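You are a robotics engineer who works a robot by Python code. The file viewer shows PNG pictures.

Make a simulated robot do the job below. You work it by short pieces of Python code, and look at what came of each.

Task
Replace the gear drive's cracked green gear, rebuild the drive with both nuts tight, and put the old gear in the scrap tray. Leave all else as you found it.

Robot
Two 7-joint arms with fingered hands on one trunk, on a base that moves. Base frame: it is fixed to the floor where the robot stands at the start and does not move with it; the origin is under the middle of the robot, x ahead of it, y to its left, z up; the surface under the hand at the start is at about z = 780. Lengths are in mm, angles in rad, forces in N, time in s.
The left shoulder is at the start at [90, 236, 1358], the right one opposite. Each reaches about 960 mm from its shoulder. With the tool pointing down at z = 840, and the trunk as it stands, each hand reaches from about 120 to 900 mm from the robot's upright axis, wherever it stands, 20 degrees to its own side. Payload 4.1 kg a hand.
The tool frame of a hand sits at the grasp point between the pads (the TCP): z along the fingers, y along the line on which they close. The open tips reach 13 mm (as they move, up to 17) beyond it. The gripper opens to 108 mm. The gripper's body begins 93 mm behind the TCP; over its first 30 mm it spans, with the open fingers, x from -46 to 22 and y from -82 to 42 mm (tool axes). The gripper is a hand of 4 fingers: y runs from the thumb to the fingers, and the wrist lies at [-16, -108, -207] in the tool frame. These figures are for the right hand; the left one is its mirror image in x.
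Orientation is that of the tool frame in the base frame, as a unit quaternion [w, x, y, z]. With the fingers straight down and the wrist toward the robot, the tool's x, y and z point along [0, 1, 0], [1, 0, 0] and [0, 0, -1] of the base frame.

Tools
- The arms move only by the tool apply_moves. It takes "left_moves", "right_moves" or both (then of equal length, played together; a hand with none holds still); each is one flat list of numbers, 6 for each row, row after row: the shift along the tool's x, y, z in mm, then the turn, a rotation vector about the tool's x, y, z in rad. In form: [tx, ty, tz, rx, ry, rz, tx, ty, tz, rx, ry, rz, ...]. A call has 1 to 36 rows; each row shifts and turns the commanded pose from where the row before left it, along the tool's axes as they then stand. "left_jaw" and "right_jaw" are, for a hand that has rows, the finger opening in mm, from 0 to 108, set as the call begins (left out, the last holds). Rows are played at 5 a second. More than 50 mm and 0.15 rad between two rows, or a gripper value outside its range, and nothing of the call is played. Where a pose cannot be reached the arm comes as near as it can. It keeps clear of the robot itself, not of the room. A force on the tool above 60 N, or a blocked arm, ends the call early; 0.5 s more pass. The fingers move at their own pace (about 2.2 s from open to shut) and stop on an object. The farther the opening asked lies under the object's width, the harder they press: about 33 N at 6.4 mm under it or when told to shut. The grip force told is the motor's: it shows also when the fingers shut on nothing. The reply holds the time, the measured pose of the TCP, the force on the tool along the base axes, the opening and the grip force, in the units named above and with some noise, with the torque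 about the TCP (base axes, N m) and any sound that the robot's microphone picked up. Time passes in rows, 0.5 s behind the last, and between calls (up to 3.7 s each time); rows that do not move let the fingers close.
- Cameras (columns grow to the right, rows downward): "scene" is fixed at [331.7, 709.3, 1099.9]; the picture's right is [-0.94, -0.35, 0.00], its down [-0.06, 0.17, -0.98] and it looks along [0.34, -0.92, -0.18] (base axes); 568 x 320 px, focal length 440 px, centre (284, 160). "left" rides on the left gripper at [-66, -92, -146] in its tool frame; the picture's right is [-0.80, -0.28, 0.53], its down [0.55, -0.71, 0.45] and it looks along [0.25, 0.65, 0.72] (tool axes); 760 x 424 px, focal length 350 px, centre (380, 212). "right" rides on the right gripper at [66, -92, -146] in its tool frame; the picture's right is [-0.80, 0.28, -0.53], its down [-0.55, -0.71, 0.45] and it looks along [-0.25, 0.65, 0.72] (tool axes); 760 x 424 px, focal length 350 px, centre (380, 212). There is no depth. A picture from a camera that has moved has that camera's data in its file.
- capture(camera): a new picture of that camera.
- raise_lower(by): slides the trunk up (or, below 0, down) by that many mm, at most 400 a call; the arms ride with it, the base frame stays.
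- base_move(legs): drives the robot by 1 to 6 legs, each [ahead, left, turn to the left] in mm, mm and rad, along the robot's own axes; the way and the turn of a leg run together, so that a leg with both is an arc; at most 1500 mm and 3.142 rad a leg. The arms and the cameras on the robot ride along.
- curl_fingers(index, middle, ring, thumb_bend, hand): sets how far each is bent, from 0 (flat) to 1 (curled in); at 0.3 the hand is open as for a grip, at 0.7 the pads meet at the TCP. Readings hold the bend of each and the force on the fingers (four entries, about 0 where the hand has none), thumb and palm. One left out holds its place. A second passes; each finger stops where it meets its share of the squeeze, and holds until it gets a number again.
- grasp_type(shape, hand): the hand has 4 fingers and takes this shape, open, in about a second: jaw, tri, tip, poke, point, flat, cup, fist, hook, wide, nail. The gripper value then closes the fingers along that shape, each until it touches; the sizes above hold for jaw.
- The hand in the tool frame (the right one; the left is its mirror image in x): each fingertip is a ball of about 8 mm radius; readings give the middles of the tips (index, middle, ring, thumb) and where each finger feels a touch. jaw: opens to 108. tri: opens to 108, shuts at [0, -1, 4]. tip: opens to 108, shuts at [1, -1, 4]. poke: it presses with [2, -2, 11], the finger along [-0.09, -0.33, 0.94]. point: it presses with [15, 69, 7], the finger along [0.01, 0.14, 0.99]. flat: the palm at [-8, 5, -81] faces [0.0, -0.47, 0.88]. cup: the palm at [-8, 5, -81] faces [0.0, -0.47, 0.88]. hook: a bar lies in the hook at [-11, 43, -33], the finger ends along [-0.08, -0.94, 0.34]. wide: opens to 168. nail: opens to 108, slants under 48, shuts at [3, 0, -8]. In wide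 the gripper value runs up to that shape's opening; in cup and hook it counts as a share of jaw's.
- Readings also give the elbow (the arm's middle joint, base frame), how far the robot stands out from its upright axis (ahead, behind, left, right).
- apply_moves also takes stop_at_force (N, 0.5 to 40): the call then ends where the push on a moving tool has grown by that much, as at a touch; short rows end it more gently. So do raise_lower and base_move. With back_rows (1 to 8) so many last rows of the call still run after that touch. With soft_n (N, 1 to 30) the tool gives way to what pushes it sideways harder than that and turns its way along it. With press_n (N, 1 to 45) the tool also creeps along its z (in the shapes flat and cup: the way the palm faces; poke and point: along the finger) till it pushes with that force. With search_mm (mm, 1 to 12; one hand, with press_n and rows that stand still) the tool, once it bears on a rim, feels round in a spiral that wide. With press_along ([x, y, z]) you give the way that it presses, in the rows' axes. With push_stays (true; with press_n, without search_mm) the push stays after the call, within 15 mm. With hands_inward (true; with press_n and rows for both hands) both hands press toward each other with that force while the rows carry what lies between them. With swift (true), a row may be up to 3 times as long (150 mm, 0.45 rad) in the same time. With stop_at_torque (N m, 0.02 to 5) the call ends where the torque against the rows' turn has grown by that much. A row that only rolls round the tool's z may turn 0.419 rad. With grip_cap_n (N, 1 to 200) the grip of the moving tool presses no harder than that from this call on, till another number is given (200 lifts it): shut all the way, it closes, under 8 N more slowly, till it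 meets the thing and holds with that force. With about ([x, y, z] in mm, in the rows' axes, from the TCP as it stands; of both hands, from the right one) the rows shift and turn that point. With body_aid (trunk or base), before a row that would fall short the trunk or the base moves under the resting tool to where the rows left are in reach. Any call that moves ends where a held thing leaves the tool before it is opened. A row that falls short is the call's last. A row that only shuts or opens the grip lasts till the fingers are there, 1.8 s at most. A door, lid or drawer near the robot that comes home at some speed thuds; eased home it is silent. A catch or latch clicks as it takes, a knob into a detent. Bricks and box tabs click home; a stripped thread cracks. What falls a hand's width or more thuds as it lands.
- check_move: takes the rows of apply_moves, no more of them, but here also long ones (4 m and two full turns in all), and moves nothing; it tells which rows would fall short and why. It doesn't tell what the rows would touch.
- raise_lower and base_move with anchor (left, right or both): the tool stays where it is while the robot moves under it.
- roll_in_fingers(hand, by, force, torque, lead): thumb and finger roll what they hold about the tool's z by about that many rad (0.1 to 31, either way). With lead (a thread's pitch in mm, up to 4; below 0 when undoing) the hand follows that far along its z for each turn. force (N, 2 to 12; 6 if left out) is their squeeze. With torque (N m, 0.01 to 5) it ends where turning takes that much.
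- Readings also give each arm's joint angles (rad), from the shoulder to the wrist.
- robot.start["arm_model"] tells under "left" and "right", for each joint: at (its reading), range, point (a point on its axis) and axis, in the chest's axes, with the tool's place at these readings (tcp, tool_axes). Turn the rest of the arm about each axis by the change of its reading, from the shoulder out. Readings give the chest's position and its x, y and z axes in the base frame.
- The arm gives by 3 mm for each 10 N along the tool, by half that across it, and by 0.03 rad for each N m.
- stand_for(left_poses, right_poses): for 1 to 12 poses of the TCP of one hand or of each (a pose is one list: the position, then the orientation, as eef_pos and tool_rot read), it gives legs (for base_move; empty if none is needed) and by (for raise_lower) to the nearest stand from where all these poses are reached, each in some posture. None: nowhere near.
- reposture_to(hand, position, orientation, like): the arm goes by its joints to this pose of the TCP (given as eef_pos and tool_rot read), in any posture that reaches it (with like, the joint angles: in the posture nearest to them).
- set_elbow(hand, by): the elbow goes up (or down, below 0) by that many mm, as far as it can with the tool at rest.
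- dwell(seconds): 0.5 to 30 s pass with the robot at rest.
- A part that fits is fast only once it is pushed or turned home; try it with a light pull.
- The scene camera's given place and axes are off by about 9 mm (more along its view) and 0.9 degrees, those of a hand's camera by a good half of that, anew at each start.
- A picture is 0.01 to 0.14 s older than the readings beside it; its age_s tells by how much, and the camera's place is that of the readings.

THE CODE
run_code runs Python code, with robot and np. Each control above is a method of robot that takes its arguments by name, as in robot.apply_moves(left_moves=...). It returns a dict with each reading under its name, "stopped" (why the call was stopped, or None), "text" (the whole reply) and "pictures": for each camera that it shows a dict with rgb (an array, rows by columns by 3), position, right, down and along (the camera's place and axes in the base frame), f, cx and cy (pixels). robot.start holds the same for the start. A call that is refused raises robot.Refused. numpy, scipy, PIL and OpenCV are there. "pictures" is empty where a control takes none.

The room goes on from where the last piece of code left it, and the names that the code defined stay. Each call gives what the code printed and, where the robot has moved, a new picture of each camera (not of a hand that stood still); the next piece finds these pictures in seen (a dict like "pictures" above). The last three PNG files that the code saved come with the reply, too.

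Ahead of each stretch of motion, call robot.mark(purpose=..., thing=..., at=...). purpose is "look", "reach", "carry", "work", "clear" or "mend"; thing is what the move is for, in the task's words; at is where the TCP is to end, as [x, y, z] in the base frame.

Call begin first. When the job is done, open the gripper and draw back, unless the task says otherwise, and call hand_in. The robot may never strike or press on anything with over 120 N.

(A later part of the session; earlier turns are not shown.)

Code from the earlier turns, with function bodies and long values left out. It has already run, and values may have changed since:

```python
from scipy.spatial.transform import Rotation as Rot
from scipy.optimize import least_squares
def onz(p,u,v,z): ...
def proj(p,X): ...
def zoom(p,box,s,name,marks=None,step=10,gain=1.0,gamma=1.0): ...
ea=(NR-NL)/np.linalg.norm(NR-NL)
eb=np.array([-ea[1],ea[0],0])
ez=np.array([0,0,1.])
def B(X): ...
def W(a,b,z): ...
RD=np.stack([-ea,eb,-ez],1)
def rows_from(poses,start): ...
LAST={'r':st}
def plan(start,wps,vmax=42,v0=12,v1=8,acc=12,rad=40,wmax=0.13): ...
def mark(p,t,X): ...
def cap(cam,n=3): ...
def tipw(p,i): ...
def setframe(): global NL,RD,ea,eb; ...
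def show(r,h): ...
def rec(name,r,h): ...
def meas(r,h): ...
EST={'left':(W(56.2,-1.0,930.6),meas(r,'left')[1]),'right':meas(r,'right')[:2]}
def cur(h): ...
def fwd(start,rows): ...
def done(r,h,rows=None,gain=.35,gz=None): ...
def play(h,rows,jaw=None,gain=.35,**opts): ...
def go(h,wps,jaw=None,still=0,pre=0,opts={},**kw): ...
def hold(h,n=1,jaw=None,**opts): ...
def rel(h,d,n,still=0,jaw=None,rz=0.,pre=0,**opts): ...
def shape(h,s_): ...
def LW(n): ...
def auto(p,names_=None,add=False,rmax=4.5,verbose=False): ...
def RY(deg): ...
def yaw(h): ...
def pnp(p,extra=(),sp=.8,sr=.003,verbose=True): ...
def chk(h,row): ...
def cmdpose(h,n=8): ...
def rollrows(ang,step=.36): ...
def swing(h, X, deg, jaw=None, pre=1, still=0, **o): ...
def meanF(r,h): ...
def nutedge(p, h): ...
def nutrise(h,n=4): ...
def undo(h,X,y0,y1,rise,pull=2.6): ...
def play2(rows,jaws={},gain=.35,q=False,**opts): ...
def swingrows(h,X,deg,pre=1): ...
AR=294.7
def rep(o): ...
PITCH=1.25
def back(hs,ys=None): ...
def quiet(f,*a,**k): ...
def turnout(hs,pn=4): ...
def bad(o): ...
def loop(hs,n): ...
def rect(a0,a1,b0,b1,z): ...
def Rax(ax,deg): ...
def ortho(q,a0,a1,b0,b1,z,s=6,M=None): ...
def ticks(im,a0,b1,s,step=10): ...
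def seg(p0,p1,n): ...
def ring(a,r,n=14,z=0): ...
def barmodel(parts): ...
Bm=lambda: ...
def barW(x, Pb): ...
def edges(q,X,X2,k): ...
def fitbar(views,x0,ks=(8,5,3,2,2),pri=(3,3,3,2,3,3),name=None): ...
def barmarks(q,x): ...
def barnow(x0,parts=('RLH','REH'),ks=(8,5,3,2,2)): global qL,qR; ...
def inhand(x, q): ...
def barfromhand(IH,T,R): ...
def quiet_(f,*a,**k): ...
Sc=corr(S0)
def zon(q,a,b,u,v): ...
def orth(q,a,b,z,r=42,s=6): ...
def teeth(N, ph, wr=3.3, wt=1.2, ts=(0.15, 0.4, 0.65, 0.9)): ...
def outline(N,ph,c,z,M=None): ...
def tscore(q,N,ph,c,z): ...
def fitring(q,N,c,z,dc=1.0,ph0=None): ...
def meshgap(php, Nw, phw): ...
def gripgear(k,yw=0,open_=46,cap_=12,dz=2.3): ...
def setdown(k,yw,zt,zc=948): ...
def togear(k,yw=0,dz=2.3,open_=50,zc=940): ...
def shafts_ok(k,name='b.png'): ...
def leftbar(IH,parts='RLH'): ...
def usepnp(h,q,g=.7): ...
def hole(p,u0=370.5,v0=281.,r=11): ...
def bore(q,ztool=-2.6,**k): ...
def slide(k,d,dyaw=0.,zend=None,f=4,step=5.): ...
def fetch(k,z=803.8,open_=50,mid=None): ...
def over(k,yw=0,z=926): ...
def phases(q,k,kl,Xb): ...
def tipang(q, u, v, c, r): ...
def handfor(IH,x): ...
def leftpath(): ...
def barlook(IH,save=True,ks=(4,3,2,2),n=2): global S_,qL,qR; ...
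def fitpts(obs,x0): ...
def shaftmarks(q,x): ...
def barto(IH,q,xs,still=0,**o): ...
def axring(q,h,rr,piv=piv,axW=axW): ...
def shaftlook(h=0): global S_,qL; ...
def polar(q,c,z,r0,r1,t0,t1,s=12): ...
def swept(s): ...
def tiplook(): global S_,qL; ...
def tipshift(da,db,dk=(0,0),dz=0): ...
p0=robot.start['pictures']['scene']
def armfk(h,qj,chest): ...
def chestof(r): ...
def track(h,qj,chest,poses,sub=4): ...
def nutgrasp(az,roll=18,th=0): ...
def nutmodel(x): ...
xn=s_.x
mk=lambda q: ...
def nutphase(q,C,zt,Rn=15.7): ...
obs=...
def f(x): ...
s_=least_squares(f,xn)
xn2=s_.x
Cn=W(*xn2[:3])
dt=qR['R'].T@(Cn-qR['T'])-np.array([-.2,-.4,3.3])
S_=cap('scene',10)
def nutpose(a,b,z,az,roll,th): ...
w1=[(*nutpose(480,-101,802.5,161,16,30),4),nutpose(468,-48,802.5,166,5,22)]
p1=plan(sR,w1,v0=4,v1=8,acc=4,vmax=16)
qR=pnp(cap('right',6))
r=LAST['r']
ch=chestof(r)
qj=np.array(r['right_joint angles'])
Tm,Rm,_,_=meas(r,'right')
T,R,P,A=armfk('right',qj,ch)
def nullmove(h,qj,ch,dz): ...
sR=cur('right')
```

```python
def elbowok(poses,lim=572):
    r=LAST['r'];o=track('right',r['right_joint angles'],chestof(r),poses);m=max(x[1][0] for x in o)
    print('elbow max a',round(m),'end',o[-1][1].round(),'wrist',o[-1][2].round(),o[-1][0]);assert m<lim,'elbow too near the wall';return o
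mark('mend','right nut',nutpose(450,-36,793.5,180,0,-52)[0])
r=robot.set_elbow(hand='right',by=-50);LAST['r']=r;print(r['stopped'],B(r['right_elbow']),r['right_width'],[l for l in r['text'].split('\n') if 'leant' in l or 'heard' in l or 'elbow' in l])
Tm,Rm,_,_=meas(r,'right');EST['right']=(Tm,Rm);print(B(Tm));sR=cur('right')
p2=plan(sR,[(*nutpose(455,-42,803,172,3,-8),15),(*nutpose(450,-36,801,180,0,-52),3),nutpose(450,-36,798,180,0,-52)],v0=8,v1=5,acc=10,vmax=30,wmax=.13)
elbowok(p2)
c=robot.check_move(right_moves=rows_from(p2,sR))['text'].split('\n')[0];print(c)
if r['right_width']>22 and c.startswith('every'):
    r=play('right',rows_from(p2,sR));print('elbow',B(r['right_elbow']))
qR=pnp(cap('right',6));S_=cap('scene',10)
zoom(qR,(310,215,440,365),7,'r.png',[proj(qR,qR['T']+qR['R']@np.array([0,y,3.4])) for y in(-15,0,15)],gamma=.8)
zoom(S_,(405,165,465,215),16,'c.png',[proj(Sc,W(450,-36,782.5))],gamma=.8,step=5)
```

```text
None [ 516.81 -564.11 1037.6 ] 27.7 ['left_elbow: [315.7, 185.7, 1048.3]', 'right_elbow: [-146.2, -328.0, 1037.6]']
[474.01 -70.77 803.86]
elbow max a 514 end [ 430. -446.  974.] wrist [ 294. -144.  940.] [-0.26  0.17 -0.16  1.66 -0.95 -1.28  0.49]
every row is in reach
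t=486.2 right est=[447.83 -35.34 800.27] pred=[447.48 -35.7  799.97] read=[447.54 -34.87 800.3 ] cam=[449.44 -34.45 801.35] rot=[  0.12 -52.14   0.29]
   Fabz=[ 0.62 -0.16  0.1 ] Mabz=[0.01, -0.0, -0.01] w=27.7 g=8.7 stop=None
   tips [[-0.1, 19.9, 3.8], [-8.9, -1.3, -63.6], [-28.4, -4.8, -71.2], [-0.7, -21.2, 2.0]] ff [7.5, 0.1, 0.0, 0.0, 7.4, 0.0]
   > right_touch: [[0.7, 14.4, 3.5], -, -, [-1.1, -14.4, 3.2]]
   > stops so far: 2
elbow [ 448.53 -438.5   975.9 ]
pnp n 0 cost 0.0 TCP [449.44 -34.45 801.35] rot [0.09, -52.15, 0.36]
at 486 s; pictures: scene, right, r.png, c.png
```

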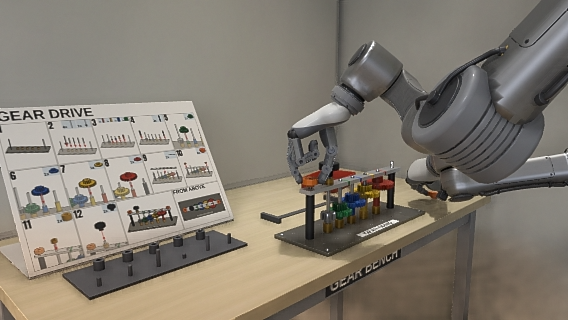

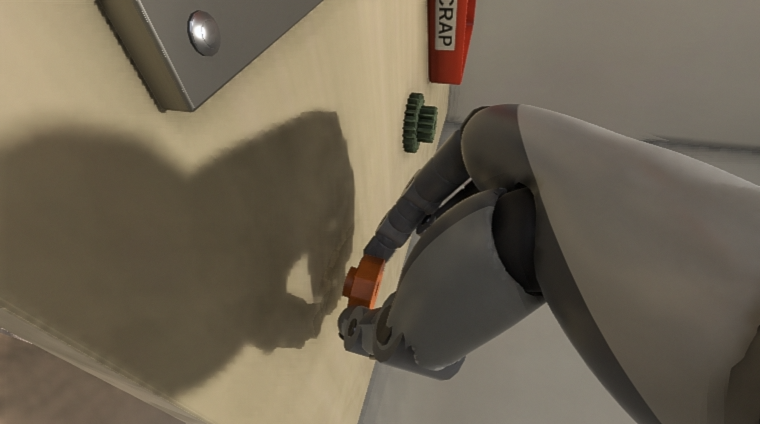

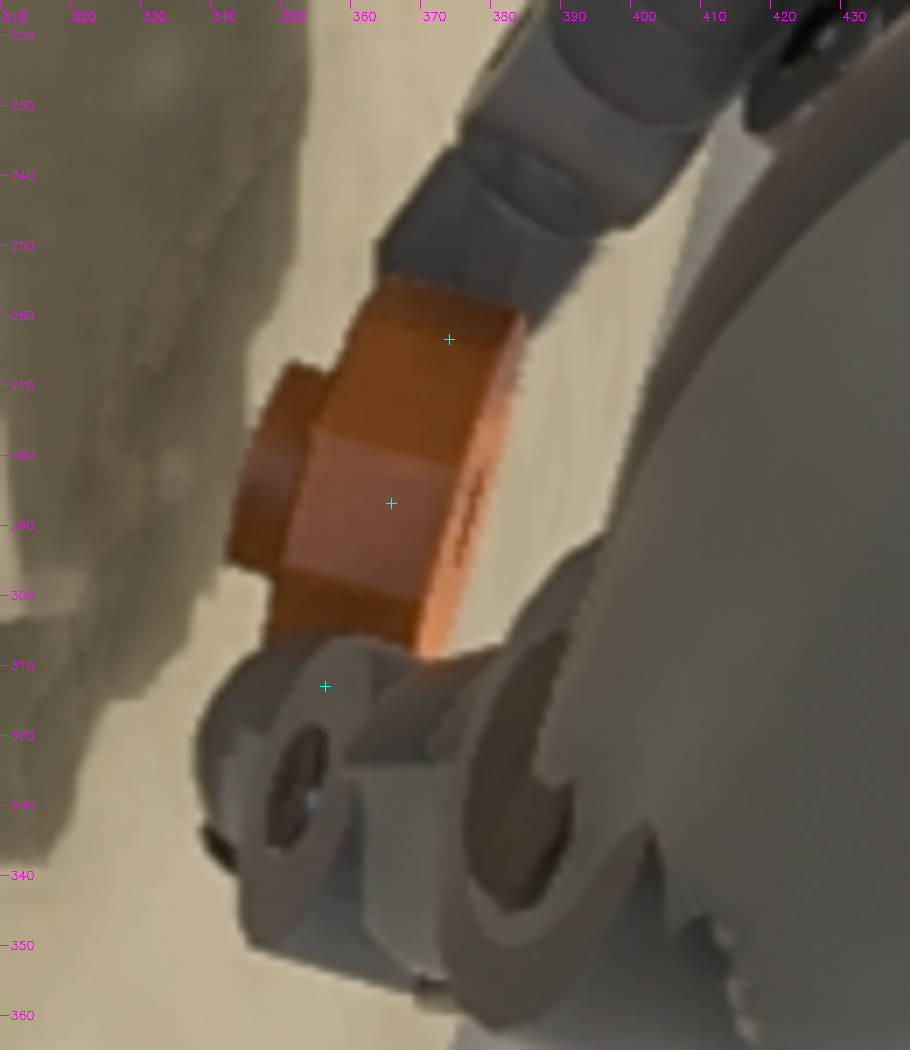

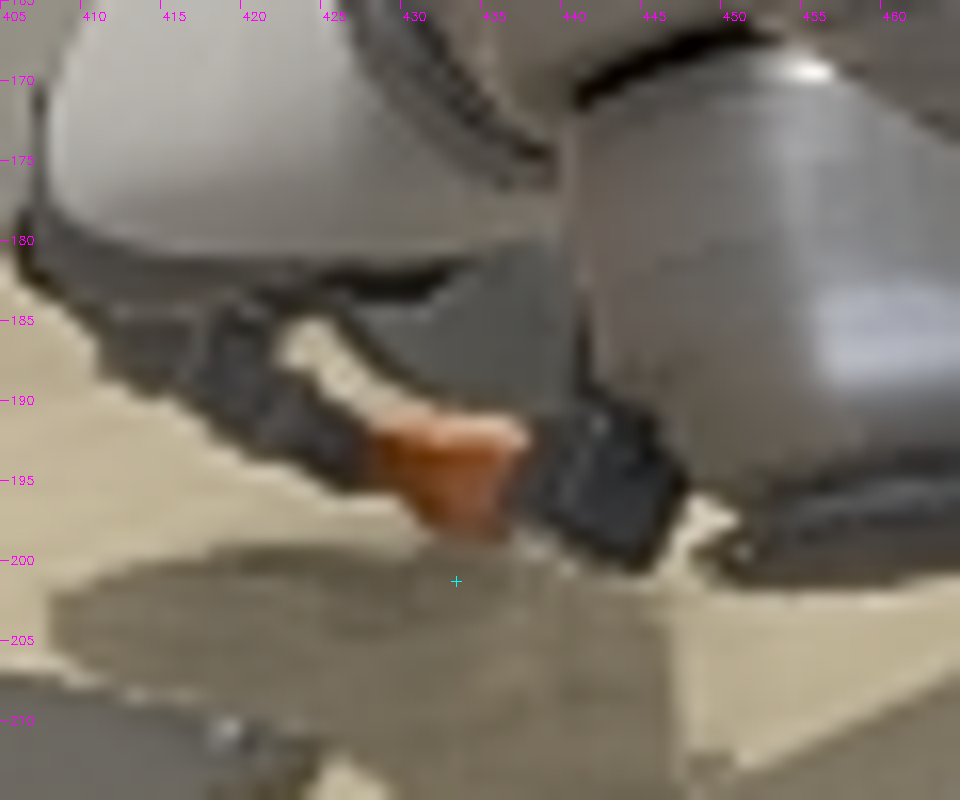

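```python
r=rel('right',-ez*9,6,stop_at_force=1.5,still=1)
S_=cap('scene',6);zoom(S_,(405,165,465,215),12,'c.png',[proj(Sc,W(450,-36,782.5))],gamma=.8,step=5)
qR=cap('right',4);zoom(qR,(290,215,440,365),6,'l.png',None,gamma=.8)
if 'force on the tool changed' in (r['stopped'] or '') and r['T'][2]<798:
    r=hold('right',1,jaw=48,gain=0)
    qR=pnp(cap('right',6));zoom(qR,(290,215,440,365),6,'r.png',None,gamma=.8)
```

```text
t=488.1 right est=[448.47 -35.81 793.27] pred=[447.83 -35.34 791.27] read=[448.66 -35.9  792.7 ] cam=[448.59 -35.95 793.84] rot=[  0.15 -52.05   0.2 ]
   Fabz=[ 0.12 -0.5   0.6 ] Mabz=[-0.0, -0.01, 0.02] w=27.7 g=9.1 stop=stopped in row 7 (right hand): the force on the tool changed by as much as was asked; the commanded pose now lies on the row's line, as far along as the tool got
   tips [[-0.1, 19.9, 3.8], [-8.9, -1.3, -63.6], [-28.4, -4.8, -71.2], [-0.7, -21.2, 2.0]] ff [7.9, 0.0, 0.0, 0.1, 7.7, 0.1]
   > right_touch: [[-0.1, 15.6, 4.1], -, -, [-0.6, -15.2, 2.8]]
   > stops so far: 2
   > stopped in row 7 (right hand): the force on the tool changed by as much as was asked; the commanded pose now lies on the row's line, as far along as the tool got
t=489.8 right est=[448.47 -35.81 793.27] pred=[448.47 -35.81 793.27] read=[448.66 -35.9  792.7 ] cam=[448.64 -36.06 793.84] rot=[  0.15 -52.06   0.25]
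   Fabz=[-1.14  0.58 -0.4 ] Mabz=[-0.01, 0.03, 0.01] w=47.2 g=0.0 stop=None
   tips [[0.1, 30.9, 3.9], [-9.5, -3.7, -51.5], [-27.5, -7.0, -59.4], [-2.5, -31.8, 3.1]] ff [0.0, 0.1, 0.0, 0.1, 0.0, 0.0]
   > stops so far: 2
pnp n 0 cost 0.0 TCP [448.64 -36.06 793.84] rot [0.06, -52.04, 0.28]
at 490 s; pictures: scene, right, c.png, l.png, r.png
```

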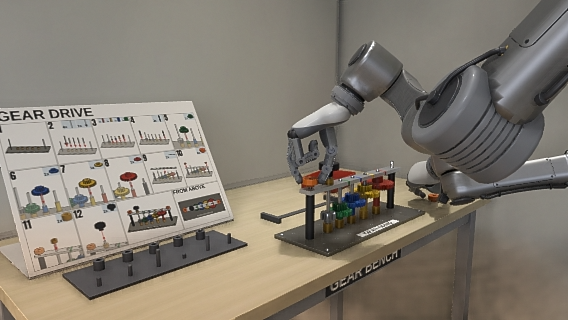

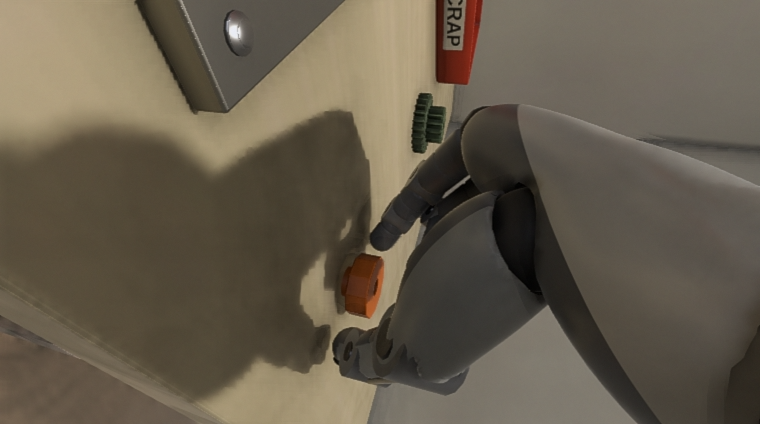

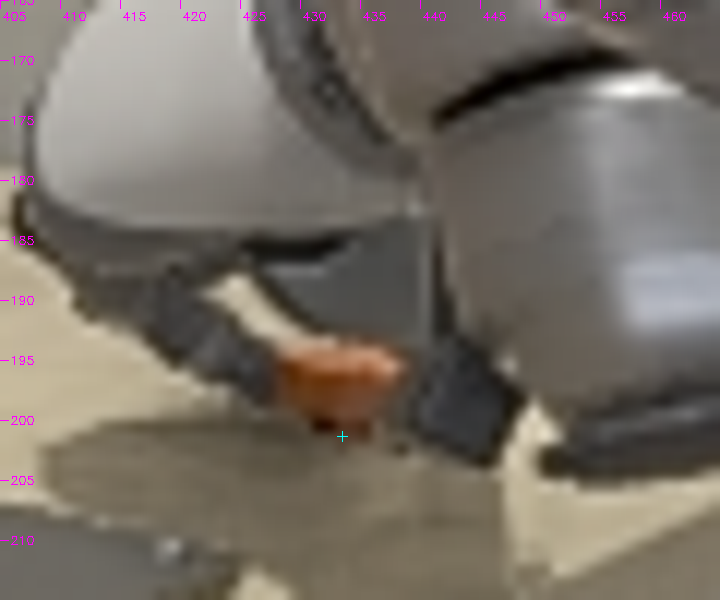

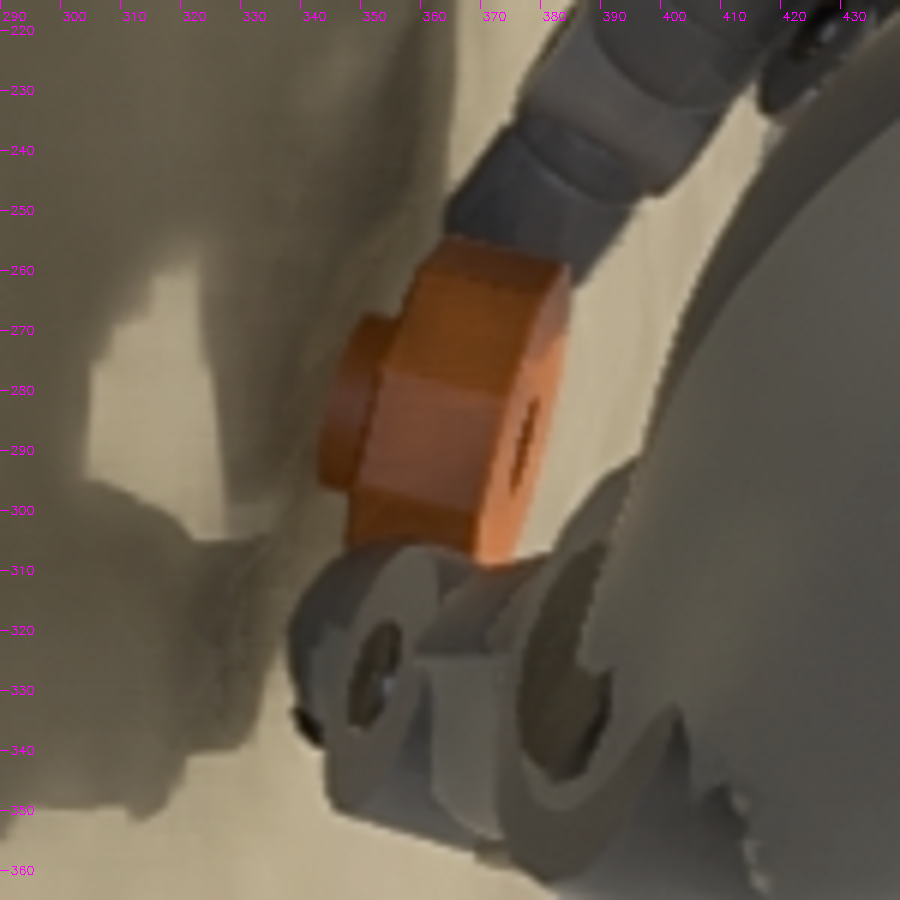

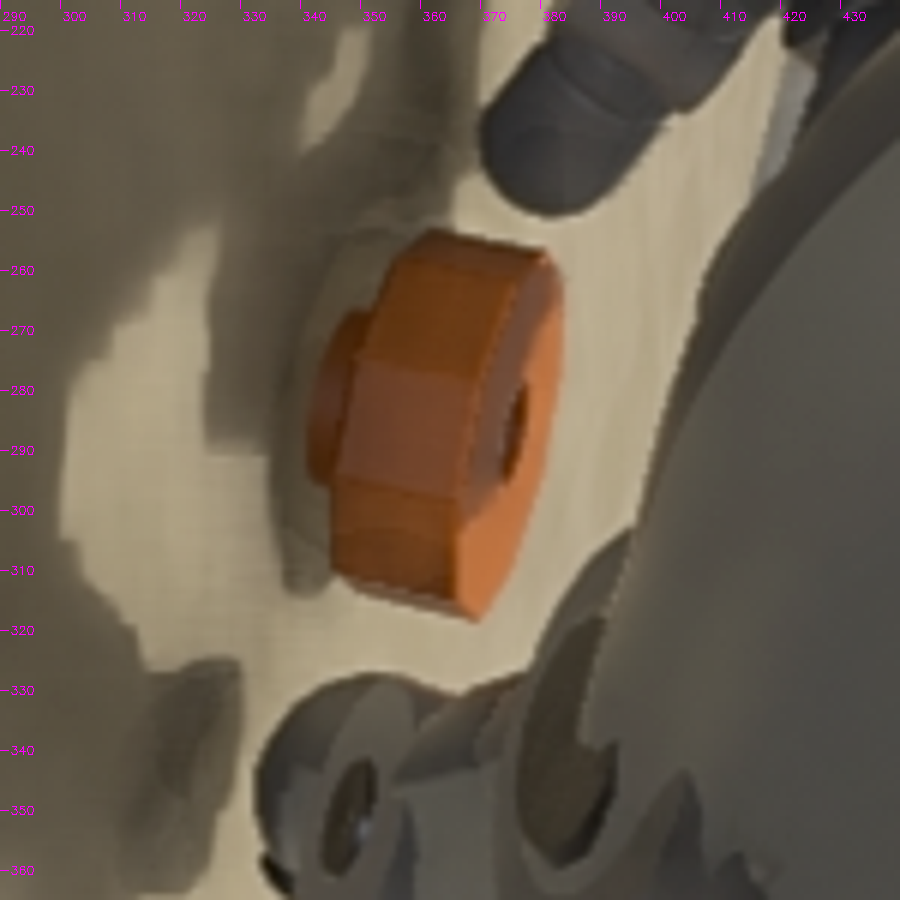

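```python
sR=cur('right');Xn=W(451,-36,797.6)
pr=plan(sR,[(sR[0]+ez*18,nutgrasp(180,0,-42),10),(Xn+ez*36,RY(0))],v0=8,v1=10,acc=12,vmax=30,wmax=.14)
o=elbowok(pr+plan(pr[-1],[(Xn,RY(0))])+plan((Xn,RY(0)),[(W(440,-36,946),RY(0),50),(W(AR,0,946),RY(-18),14),(W(AR,0,925),RY(-18))]),lim=600);print([int(x[1][0]) for x in o])
elbowok(pr)
mark('mend','right nut',Xn)
r=play('right',rows_from(pr,sR));print('elbow',B(r['right_elbow']))
r=shape('right','tri')
qR=pnp(cap('right',6));u,v=proj(qR,W(451,-36,798.5));h_=hole(qR,u,v,r=10);Xn=onz(qR,h_[0],h_[1],798.5);print(h_,B(Xn))
zoom(qR,(int(u)-50,int(v)-50,int(u)+50,int(v)+50),8,'r.png',[np.array(h_[:2])],gamma=.8)
```

```text
elbow max a 538 end [ 502. -366.  998.] wrist [ 343.  -98. 1132.] [-0.15  0.43 -0.11  2.27  0.18 -1.43  0.42]
[448, 453, 460, 469, 479, 491, 504, 514, 519, 516, 510, 508, 511, 516, 524, 534, 537, 537, 527, 516, 508, 502, 502]
elbow max a 520 end [ 520. -478. 1010.] wrist [ 467. -144. 1041.] [-0.42  0.35  0.12  2.1   0.14 -1.11  0.42]
t=492.1 right est=[450.79 -35.87 833.86] pred=[451.  -36.  833.6] read=[450.24 -34.53 835.6 ] cam=[450.57 -36.75 833.07] rot=[-0.13  0.11  0.01]
   Fabz=[ 0.52  0.79 -0.1 ] Mabz=[0.0, 0.01, -0.01] w=47.3 g=0.1 stop=None
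   tips [[0.1, 30.9, 3.9], [-9.5, -3.7, -51.5], [-27.5, -7.0, -59.4], [-2.5, -31.8, 3.1]] ff [0.0, 0.0, 0.0, 0.1, 0.1, 0.0]
   > stops so far: 2
elbow [ 522.44 -480.63 1013.8 ]
t=493.0 right est=[450.66 -35.82 833.95] pred=[450.79 -35.87 833.86] read=[450.28 -34.62 835.4 ] cam=[450.57 -36.85 832.84] rot=[-0.1   0.03  0.02]
   Fabz=[-0.21  0.23  0.6 ] Mabz=[-0.0, 0.01, -0.01] w=102.9 g=0.1 stop=None
   tips [[8.9, 62.0, 4.5], [-9.6, 57.5, 5.0], [-27.5, -7.0, -59.4], [-6.7, -61.5, 1.8]] ff [0.0, 0.1, 0.0, 0.1, 0.0, 0.0]
   > stops so far: 2
pnp n 1 cost 0.1 TCP [450.56 -36.58 832.99] rot [-0.17, -0.02, 0.05]
(339.5430908203125, 302.9814147949219, (12.456741333007812, 14.367448806762695)) [451.09 -36.4  798.5 ]
at 493 s; pictures: scene, right, r.png
```

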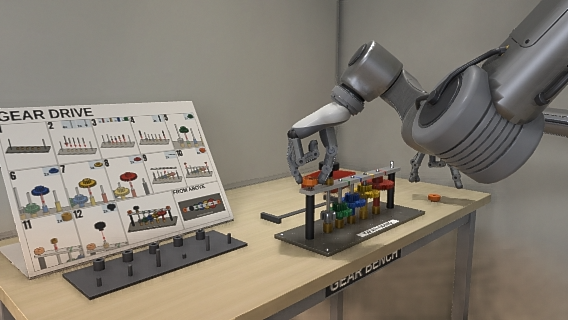

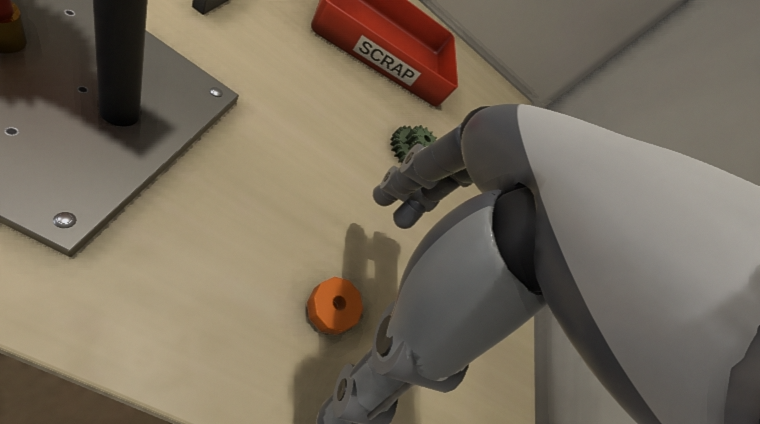

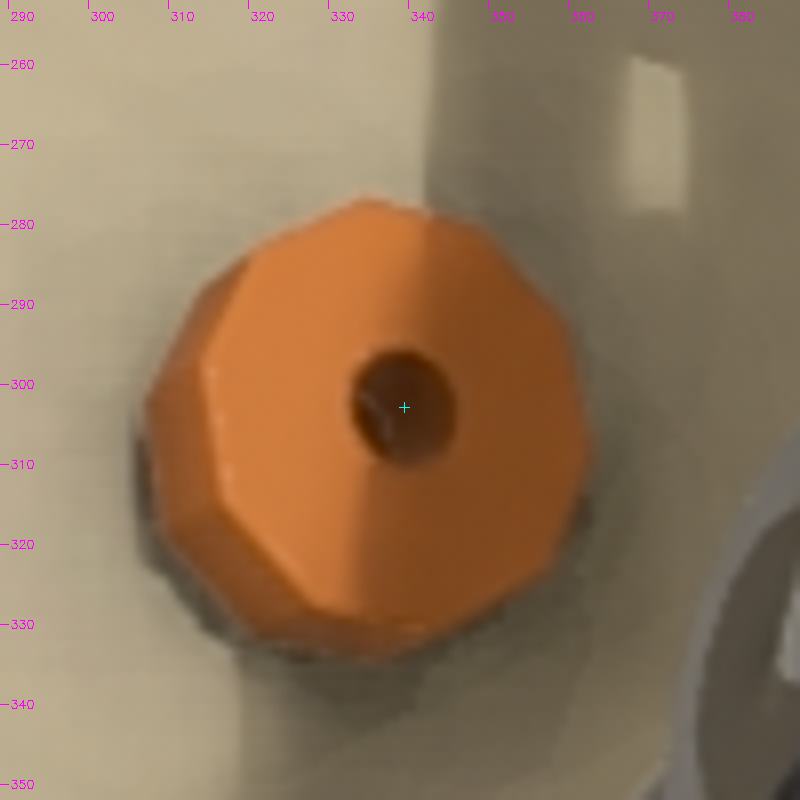

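```python
usepnp('right',qR,.8);Rn=RY(0);Xg=W(451.1,-36.4,797.0)-Rn[:,0]*.7-Rn[:,1]*.8
mark('reach','right nut',Xg)
sR=cur('right');pr=plan(sR,[(Xg,Rn)],vmax=9,v0=6,v1=3,acc=3);elbowok(pr)
r=play('right',rows_from(pr,sR),jaw=44,grip_cap_n=12)
r=hold('right',2,jaw=12,gain=0)
qR=pnp(cap('right',6));h1=hole(qR,370,285,r=12);print(h1)
zoom(qR,(310,215,440,345),7,'r.png',[np.array(h1[:2])],gamma=.8)
```

```text
elbow max a 518 end [ 510. -482. 1005.] wrist [ 468. -145. 1004.] [-0.42  0.32  0.11  2.    0.12 -1.01  0.41]
t=494.7 right est=[451.98 -36.95 797.24] pred=[451.8 -37.2 797. ] read=[451.97 -35.93 798.3 ] cam=[452.66 -37.06 797.07] rot=[-0.07  0.07 -0.01]
   Fabz=[ 0.74 -0.43 -0.5 ] Mabz=[-0.0, -0.04, 0.05] w=45.1 g=0.0 stop=None
   tips [[9.9, 29.4, 3.9], [-8.7, 28.7, 3.9], [-27.5, -7.0, -59.4], [-3.2, -31.7, 1.8]] ff [0.0, 0.0, 0.0, 0.0, 0.0, 0.0]
   > stops so far: 2
t=496.4 right est=[451.98 -36.95 797.24] pred=[451.98 -36.95 797.24] read=[452.32 -36.22 798.3 ] cam=[452.98 -36.49 796.91] rot=[-0.08  0.07  0.04]
   Fabz=[ 0.01 -0.98  0.8 ] Mabz=[-0.01, -0.02, -0.03] w=22.9 g=10.1 stop=None
   tips [[10.2, 16.4, 4.9], [-8.9, 18.2, 4.2], [-27.0, -7.2, -68.5], [-1.1, -21.7, 3.0]] ff [4.4, 4.2, 0.0, 0.1, 8.2, 0.0]
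   > right_touch: [[7.4, 13.4, 4.4], [-5.7, 13.6, 4.4], -, [-1.8, -15.4, 3.1]]
   > stops so far: 2
pnp n 0 cost 0.0 TCP [452.98 -36.49 796.91] rot [-0.1, 0.04, 0.07]
(367.9665222167969, 284.580322265625, (13.599066734313965, 16.26496124267578))
at 496 s; pictures: scene, right, r.png
```

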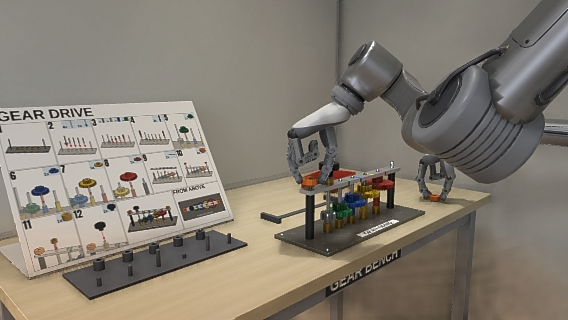

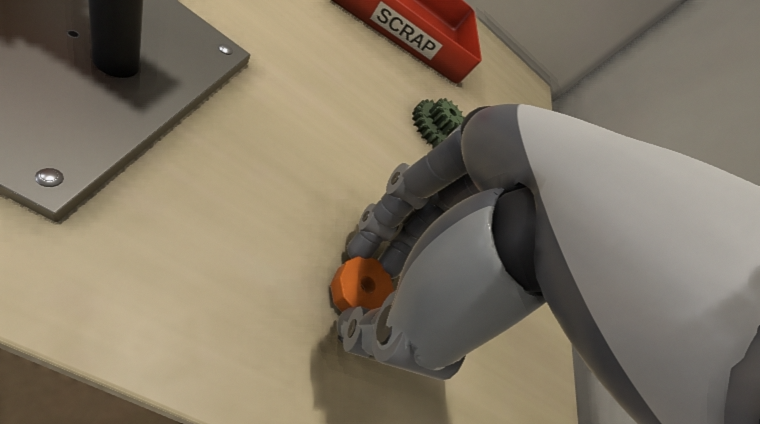

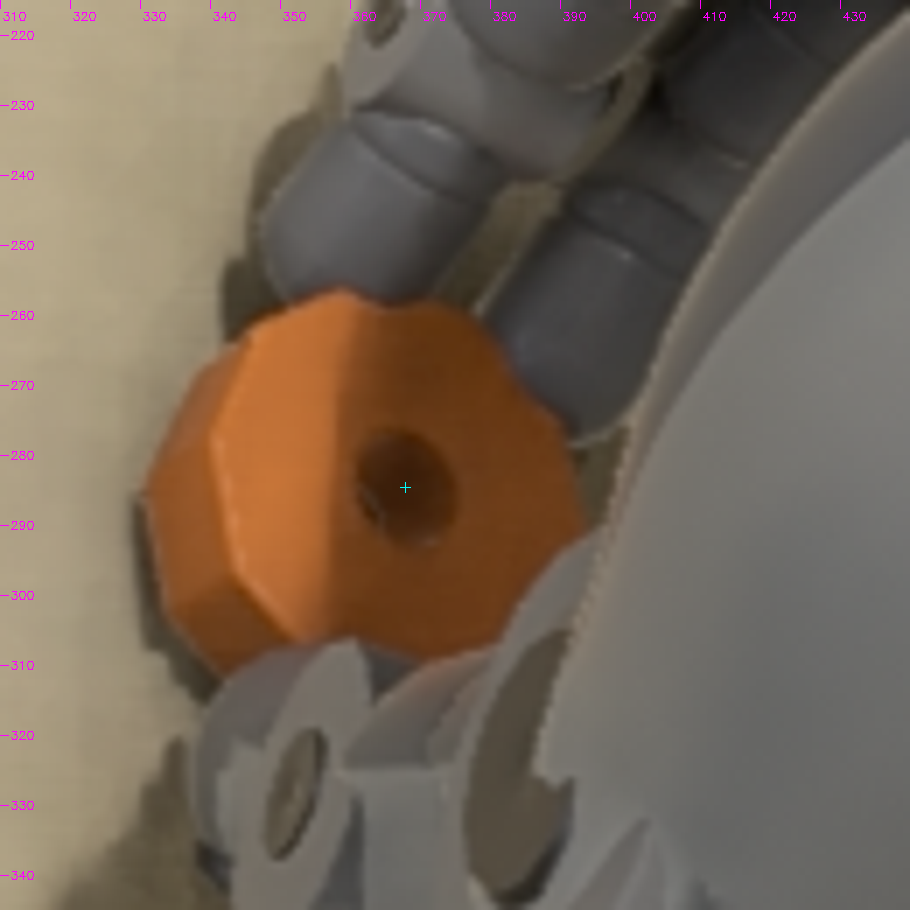

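```python
Rn=RY(-18);X=W(AR,0.2,924.5)-Rn[:,0]*1.2+Rn[:,1]*.5
sR=cur('right');pr=plan(sR,[(sR[0]+ez*25,sR[1],10),(W(425,-12,944),RY(-4),60),(X+ez*19,Rn,14),(X,Rn)],v0=5,v1=4,acc=7,vmax=32);elbowok(pr)
mark('carry','right nut',W(AR,0,909.5))
r=play('right',rows_from(pr,sR)+[0.]*6);print('elbow',B(r['right_elbow']))
qR=pnp(cap('right',6));h1=hole(qR,368,284.6,r=12);Xb=onz(qR,h1[0],h1[1],qR['T'][2]+1.0);print(h1,B(Xb),qR['R'].T@(Xb-qR['T']))
zoom(qR,(280,215,440,345),6,'r.png',[np.array(h1[:2]),proj(qR,W(AR,0,905.5)),proj(qR,W(AR,0,890))],gamma=.8)
S_=cap('scene',10);zoom(S_,(372,135,412,180),20,'c.png',[proj(Sc,W(AR,0,z)) for z in(905.5,910,925)],gamma=.8,step=5)
```

```text
elbow max a 541 end [ 505. -364.  999.] wrist [ 344.  -97. 1131.] [-0.15  0.44 -0.12  2.27  0.19 -1.43  0.43]
t=499.9 right est=[295.92   1.14 924.88] pred=[295.69   1.05 924.5 ] read=[296.4    1.56 925.9 ] cam=[296.29   1.08 925.26] rot=[  0.15  -0.1  -18.07]
   Fabz=[ 0.46  0.21 -0.5 ] Mabz=[-0.02, 0.04, 0.03] w=22.9 g=11.7 stop=None
   tips [[9.7, 17.3, 3.8], [-9.7, 17.9, 3.9], [-28.1, -5.1, -71.7], [-1.1, -21.7, 3.0]] ff [5.1, 5.0, 0.1, 0.0, 10.0, 0.1]
   > right_touch: [[7.9, 12.8, 4.0], [-5.7, 14.3, 3.7], -, [-1.5, -16.0, 3.3]]
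   > stops so far: 2
elbow [ 506.32 -362.77  999.  ]
pnp n 5 cost 0.9 TCP [296.91   0.99 925.95] rot [0.23, -0.09, -18.03]
(368.3761901855469, 284.1520080566406, (13.105022430419922, 16.68496322631836)) [296.06   0.27 926.95] [ 1.04 -0.43 -1.  ]
at 500 s; pictures: scene, right, r.png, c.png
```

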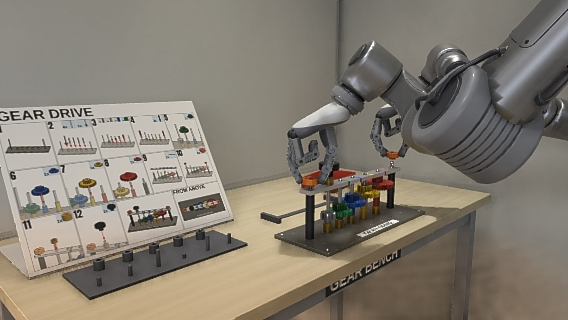

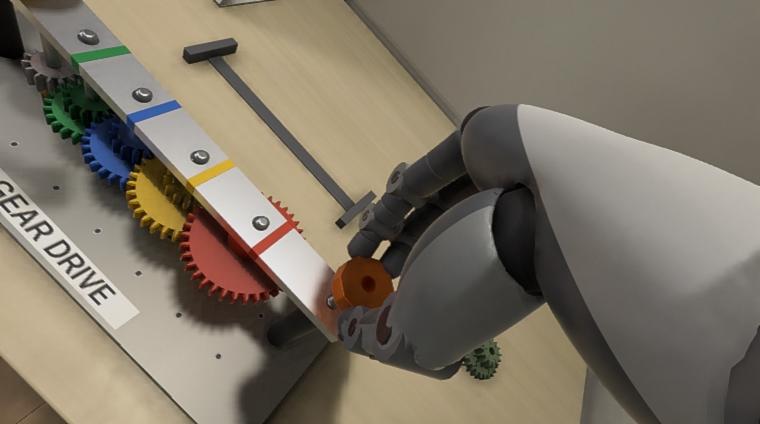

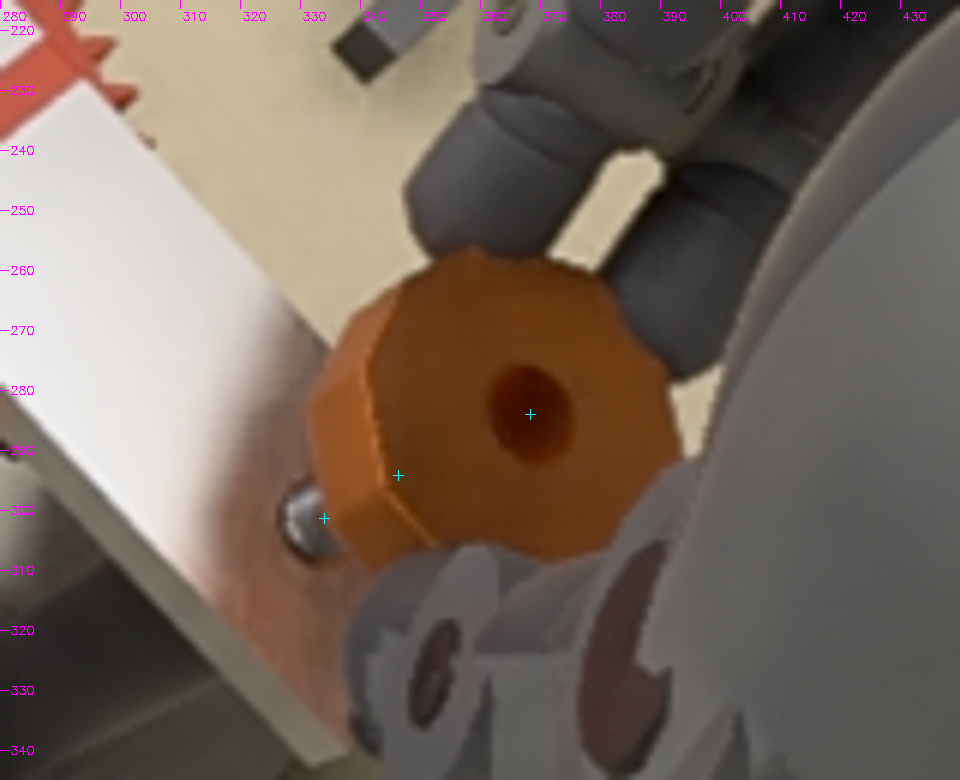

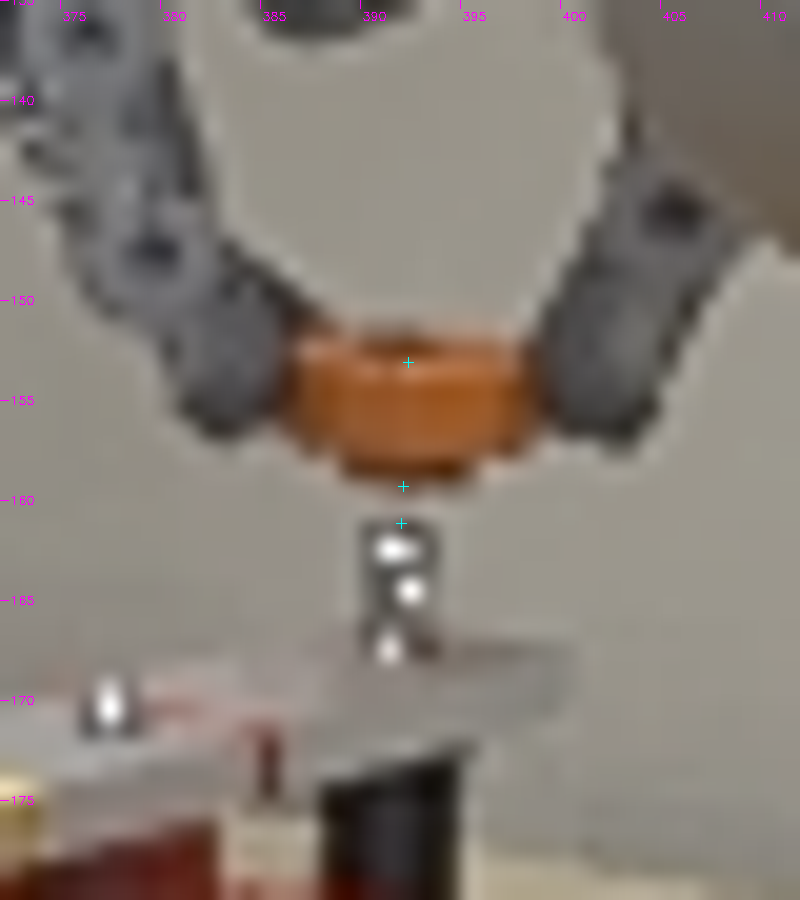

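```python
usepnp('right',qR,.8);T,R=cur('right');d=-ea*1.2-eb*.15
r=play('right',rows_from([(T+d*min(1,z/2)-ez*z,R) for z in (1.2,3,5,7.5,10.5,13.5,16,17.5)],(T,R))+[0.]*6,gain=.2,stop_at_force=3)
qR=pnp(cap('right',6));h1=hole(qR,368,284.6,r=12);Xb=onz(qR,h1[0],h1[1],qR['T'][2]+1.0);print(h1,B(Xb),qR['R'].T@(Xb-qR['T']))
zoom(qR,(280,215,440,345),6,'r.png',[np.array(h1[:2]),proj(qR,W(AR,0,905.5))],gamma=.8)
S_=cap('scene',10);zoom(S_,(290,145,412,200),10,'c.png',None,gamma=.8,step=5)
print(nutedge(S_,'left'),nutedge(S_,'right'),nutedge(p0,'left'),nutedge(p0,'right'))
qL=pnp(cap('left',4));print(meanF(r,'left'))
```

```text
t=502.1 right est=[295.08   1.11 910.08] pred=[295.51   0.87 907.92] read=[294.64   1.09 910.7 ] cam=[295.3    1.25 909.46] rot=[ -0.03  -0.05 -18.08]
   Fabz=[-1.38  0.14  1.1 ] Mabz=[0.06, -0.01, -0.01] w=23.8 g=12.5 stop=stopped in row 8 (right hand): the force on the tool changed by as much as was asked; the commanded pose now lies on the row's line, as far along as the tool got
   tips [[9.7, 17.3, 3.8], [-9.7, 17.9, 3.9], [-28.1, -5.1, -71.7], [-1.4, -21.5, 1.9]] ff [5.9, 5.5, 0.0, 0.0, 10.4, 0.1]
   > right_touch: [[7.6, 12.8, 3.5], [-5.8, 13.6, 3.8], -, [-0.4, -16.1, 2.4]]
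   > stops so far: 2
   > stopped in row 8 (right hand): the force on the tool changed by as much as was asked; the commanded pose now lies on the row's line, as far along as the tool got
pnp n 5 cost 1.2 TCP [295.66   0.44 910.07] rot [0.11, 0.02, -18.01]
(368.3114318847656, 284.095458984375, (13.038052558898926, 16.617191314697266)) [294.76  -0.28 911.07] [ 1.08 -0.41 -1.  ]
185.4714619883041 164.17766666666665 187.18061776061776 165.29744
pnp n 4 cost 0.4 TCP [ -0.99  -0.27 909.88] rot [-0.13, 0.1, -42.08]
[-0.58  0.07 -0.2 ]
at 502 s; pictures: scene, right, r.png, c.png
```

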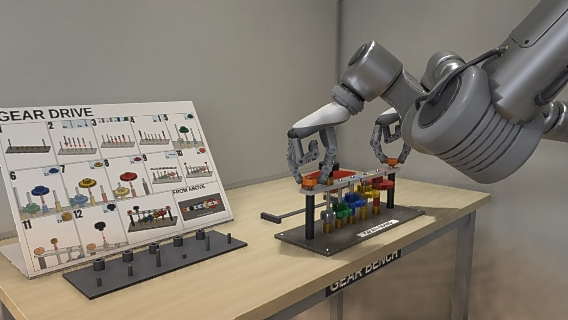

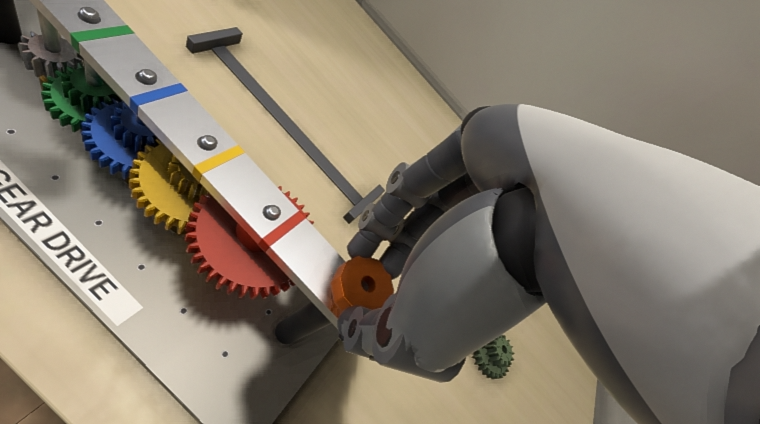

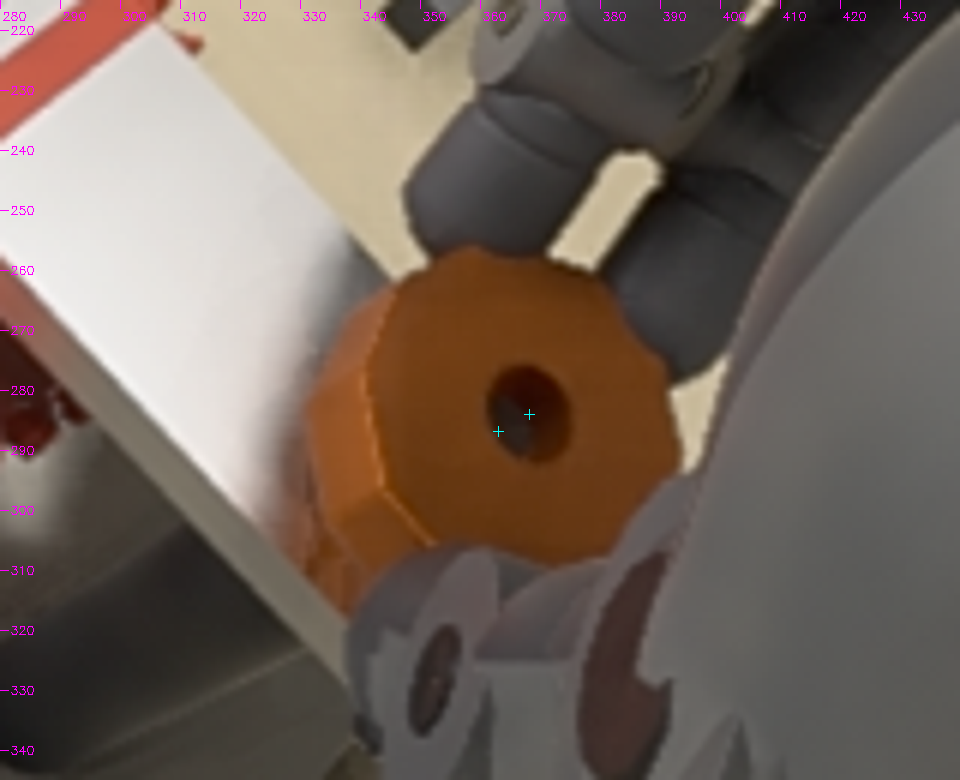

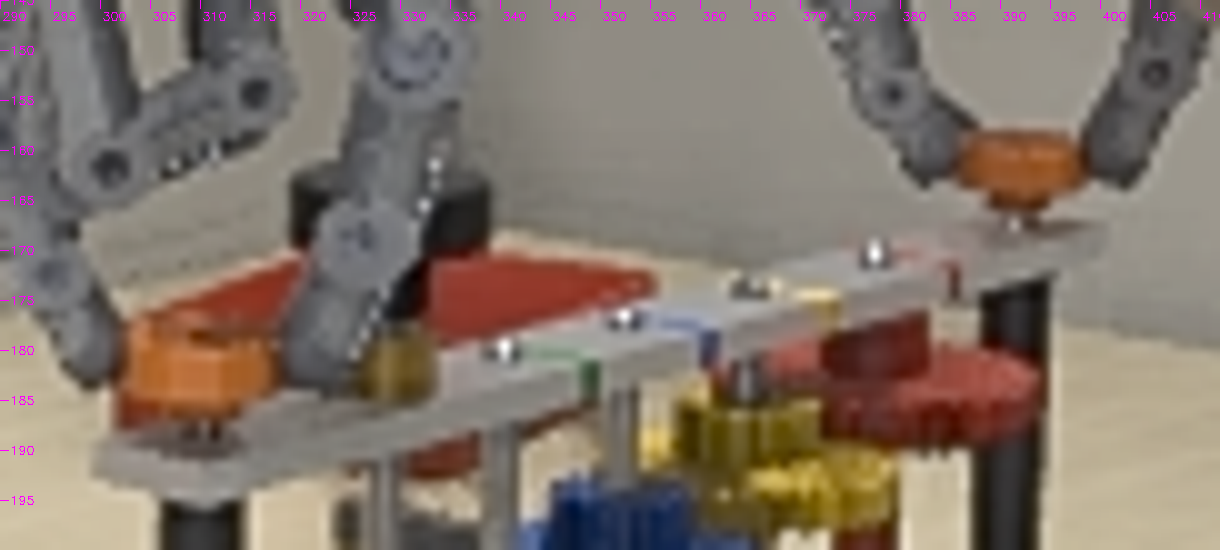

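```python
usepnp('left',qL,.8);usepnp('right',qR,.8)
YR={'left':(-42,50),'right':(-30,55)};TURN={'left':0.,'right':0.};JC={'left':15,'right':12};JO={'left':42,'right':40}
NX={'left':lambda:W(-.3,0,0),'right':lambda:W(AR+.2,0.1,0)}
ps_=[(W(AR,0,908),RY(y)) for y in list(range(-18,56,8))+list(range(55,-31,-8))+[-30]+list(range(-30,56,8))+list(range(55,-31,-8))+[-30]];o=elbowok(ps_);print(min(x[0][5] for x in o))
def nutz(h,n=3):
    q=pnp(cap(h,n),verbose=False);a=0 if h=='left' else AR
    zs=np.arange(902,914,.1);uv=proj(q,np.array([W(a,0,z) for z in zs]));u0,v0=proj(q,W(a,0,q['T'][2]+.7))
    u,v,ax=hole(q,u0,v0,r=11 if h=='left' else 12);e=np.hypot(uv[:,0]-u,uv[:,1]-v);return zs[e.argmin()],e.min(),q
def turnin(hs,pn=3,cap_=12,tq=.14,step=None):
    rows={};y0={h:yaw(h) for h in hs}
    for h in hs:
        rows[h]=[0.]*6+rollrows(np.radians(YR[h][1]-yaw(h)),step=step or (.36 if h=='left' else .33))+[0.]*6
    o=play2(rows,{h:JC[h] for h in hs},gain=0,q=True,grip_cap_n=cap_,press_n=pn,press_along=[0,0,1],stop_at_torque=tq)
    for h in hs:
        r=o[h];Tm,Rm,_,_=meas(r,h)
        if r['stopped']:EST[h]=(Tm,Rm)
        TURN[h]+=np.degrees(Rot.from_matrix(RD.T@Rm).as_rotvec()[2])-y0[h];z,e,q=nutz(h);NZ[h]=z;QQ[h]=q
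        print(f"  t={r['time']} {h} turns={TURN[h]/360:.2f} top={z:.1f}({e:.1f}) tcp={B(q['T'])} F={meanF(r,h).round(1)} Mz={r[h+'_torque'][2]} w={r[h+'_width']} ff={r[h+'_finger forces'][4]}")
    return o
def backin(hs,zt=None):
    rows={h:swingrows(h,NX[h]()+ez*((zt or {}).get(h) or max(904.6,909.7-PITCH*TURN[h]/360)),YR[h][0]) for h in hs}
    o=play2(rows,{h:JO[h] for h in hs},q=True)
    if 'right' in hs:print('  elbow a',B(LAST['r']['right_elbow'])[0].round())
    return o
NZ={};QQ={};HS=['left','right']
print([nutz(h)[:2] for h in HS])
mark('work','both nuts',W(0,0,905))
o=turnin(HS)
if not bad(o):
    o=backin(HS)
    if not bad(o):o=turnin(HS)
zoom(QQ['left'],(320,220,480,360),5,'l.png',None,gamma=.8);zoom(QQ['right'],(280,220,440,360),5,'r.png',None,gamma=.8)
S_=cap('scene',6);zoom(S_,(290,145,412,200),10,'c.png',None,gamma=.8,step=5)
```

```text
elbow max a 533 end [ 531. -362. 1011.] wrist [ 363.  -86. 1115.] [-0.18  0.51 -0.11  2.24  0.36 -1.32  0.26]
-1.8496947299060609
[(np.float64(910.4000000000019), np.float64(0.15801740055889452)), (np.float64(910.700000000002), np.float64(0.281017669386283))]
  t=504.0 left turns=0.26 top=910.0(0.2) tcp=[ -0.62   0.74 908.79] F=[-0.5  2.1  1.4] Mz=0.06 w=28.1 ff=10.8
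  t=504.0 right turns=0.20 top=910.1(0.4) tcp=[294.84  -0.26 908.9 ] F=[ 2.6 -2.2  1.9] Mz=0.01 w=23.8 ff=9.7
  elbow a 559.0
  t=510.9 left turns=0.51 top=909.8(0.3) tcp=[ -0.04   0.44 907.6 ] F=[ 0.3 -0.1  1.2] Mz=0.04 w=28.9 ff=10.5
  t=510.9 right turns=0.44 top=908.6(1.0) tcp=[294.1   -0.31 905.28] F=[1.8 1.3 2.4] Mz=0.01 w=25.2 ff=10.1
at 511 s; pictures: scene, right, left, l.png, r.png, c.png
```

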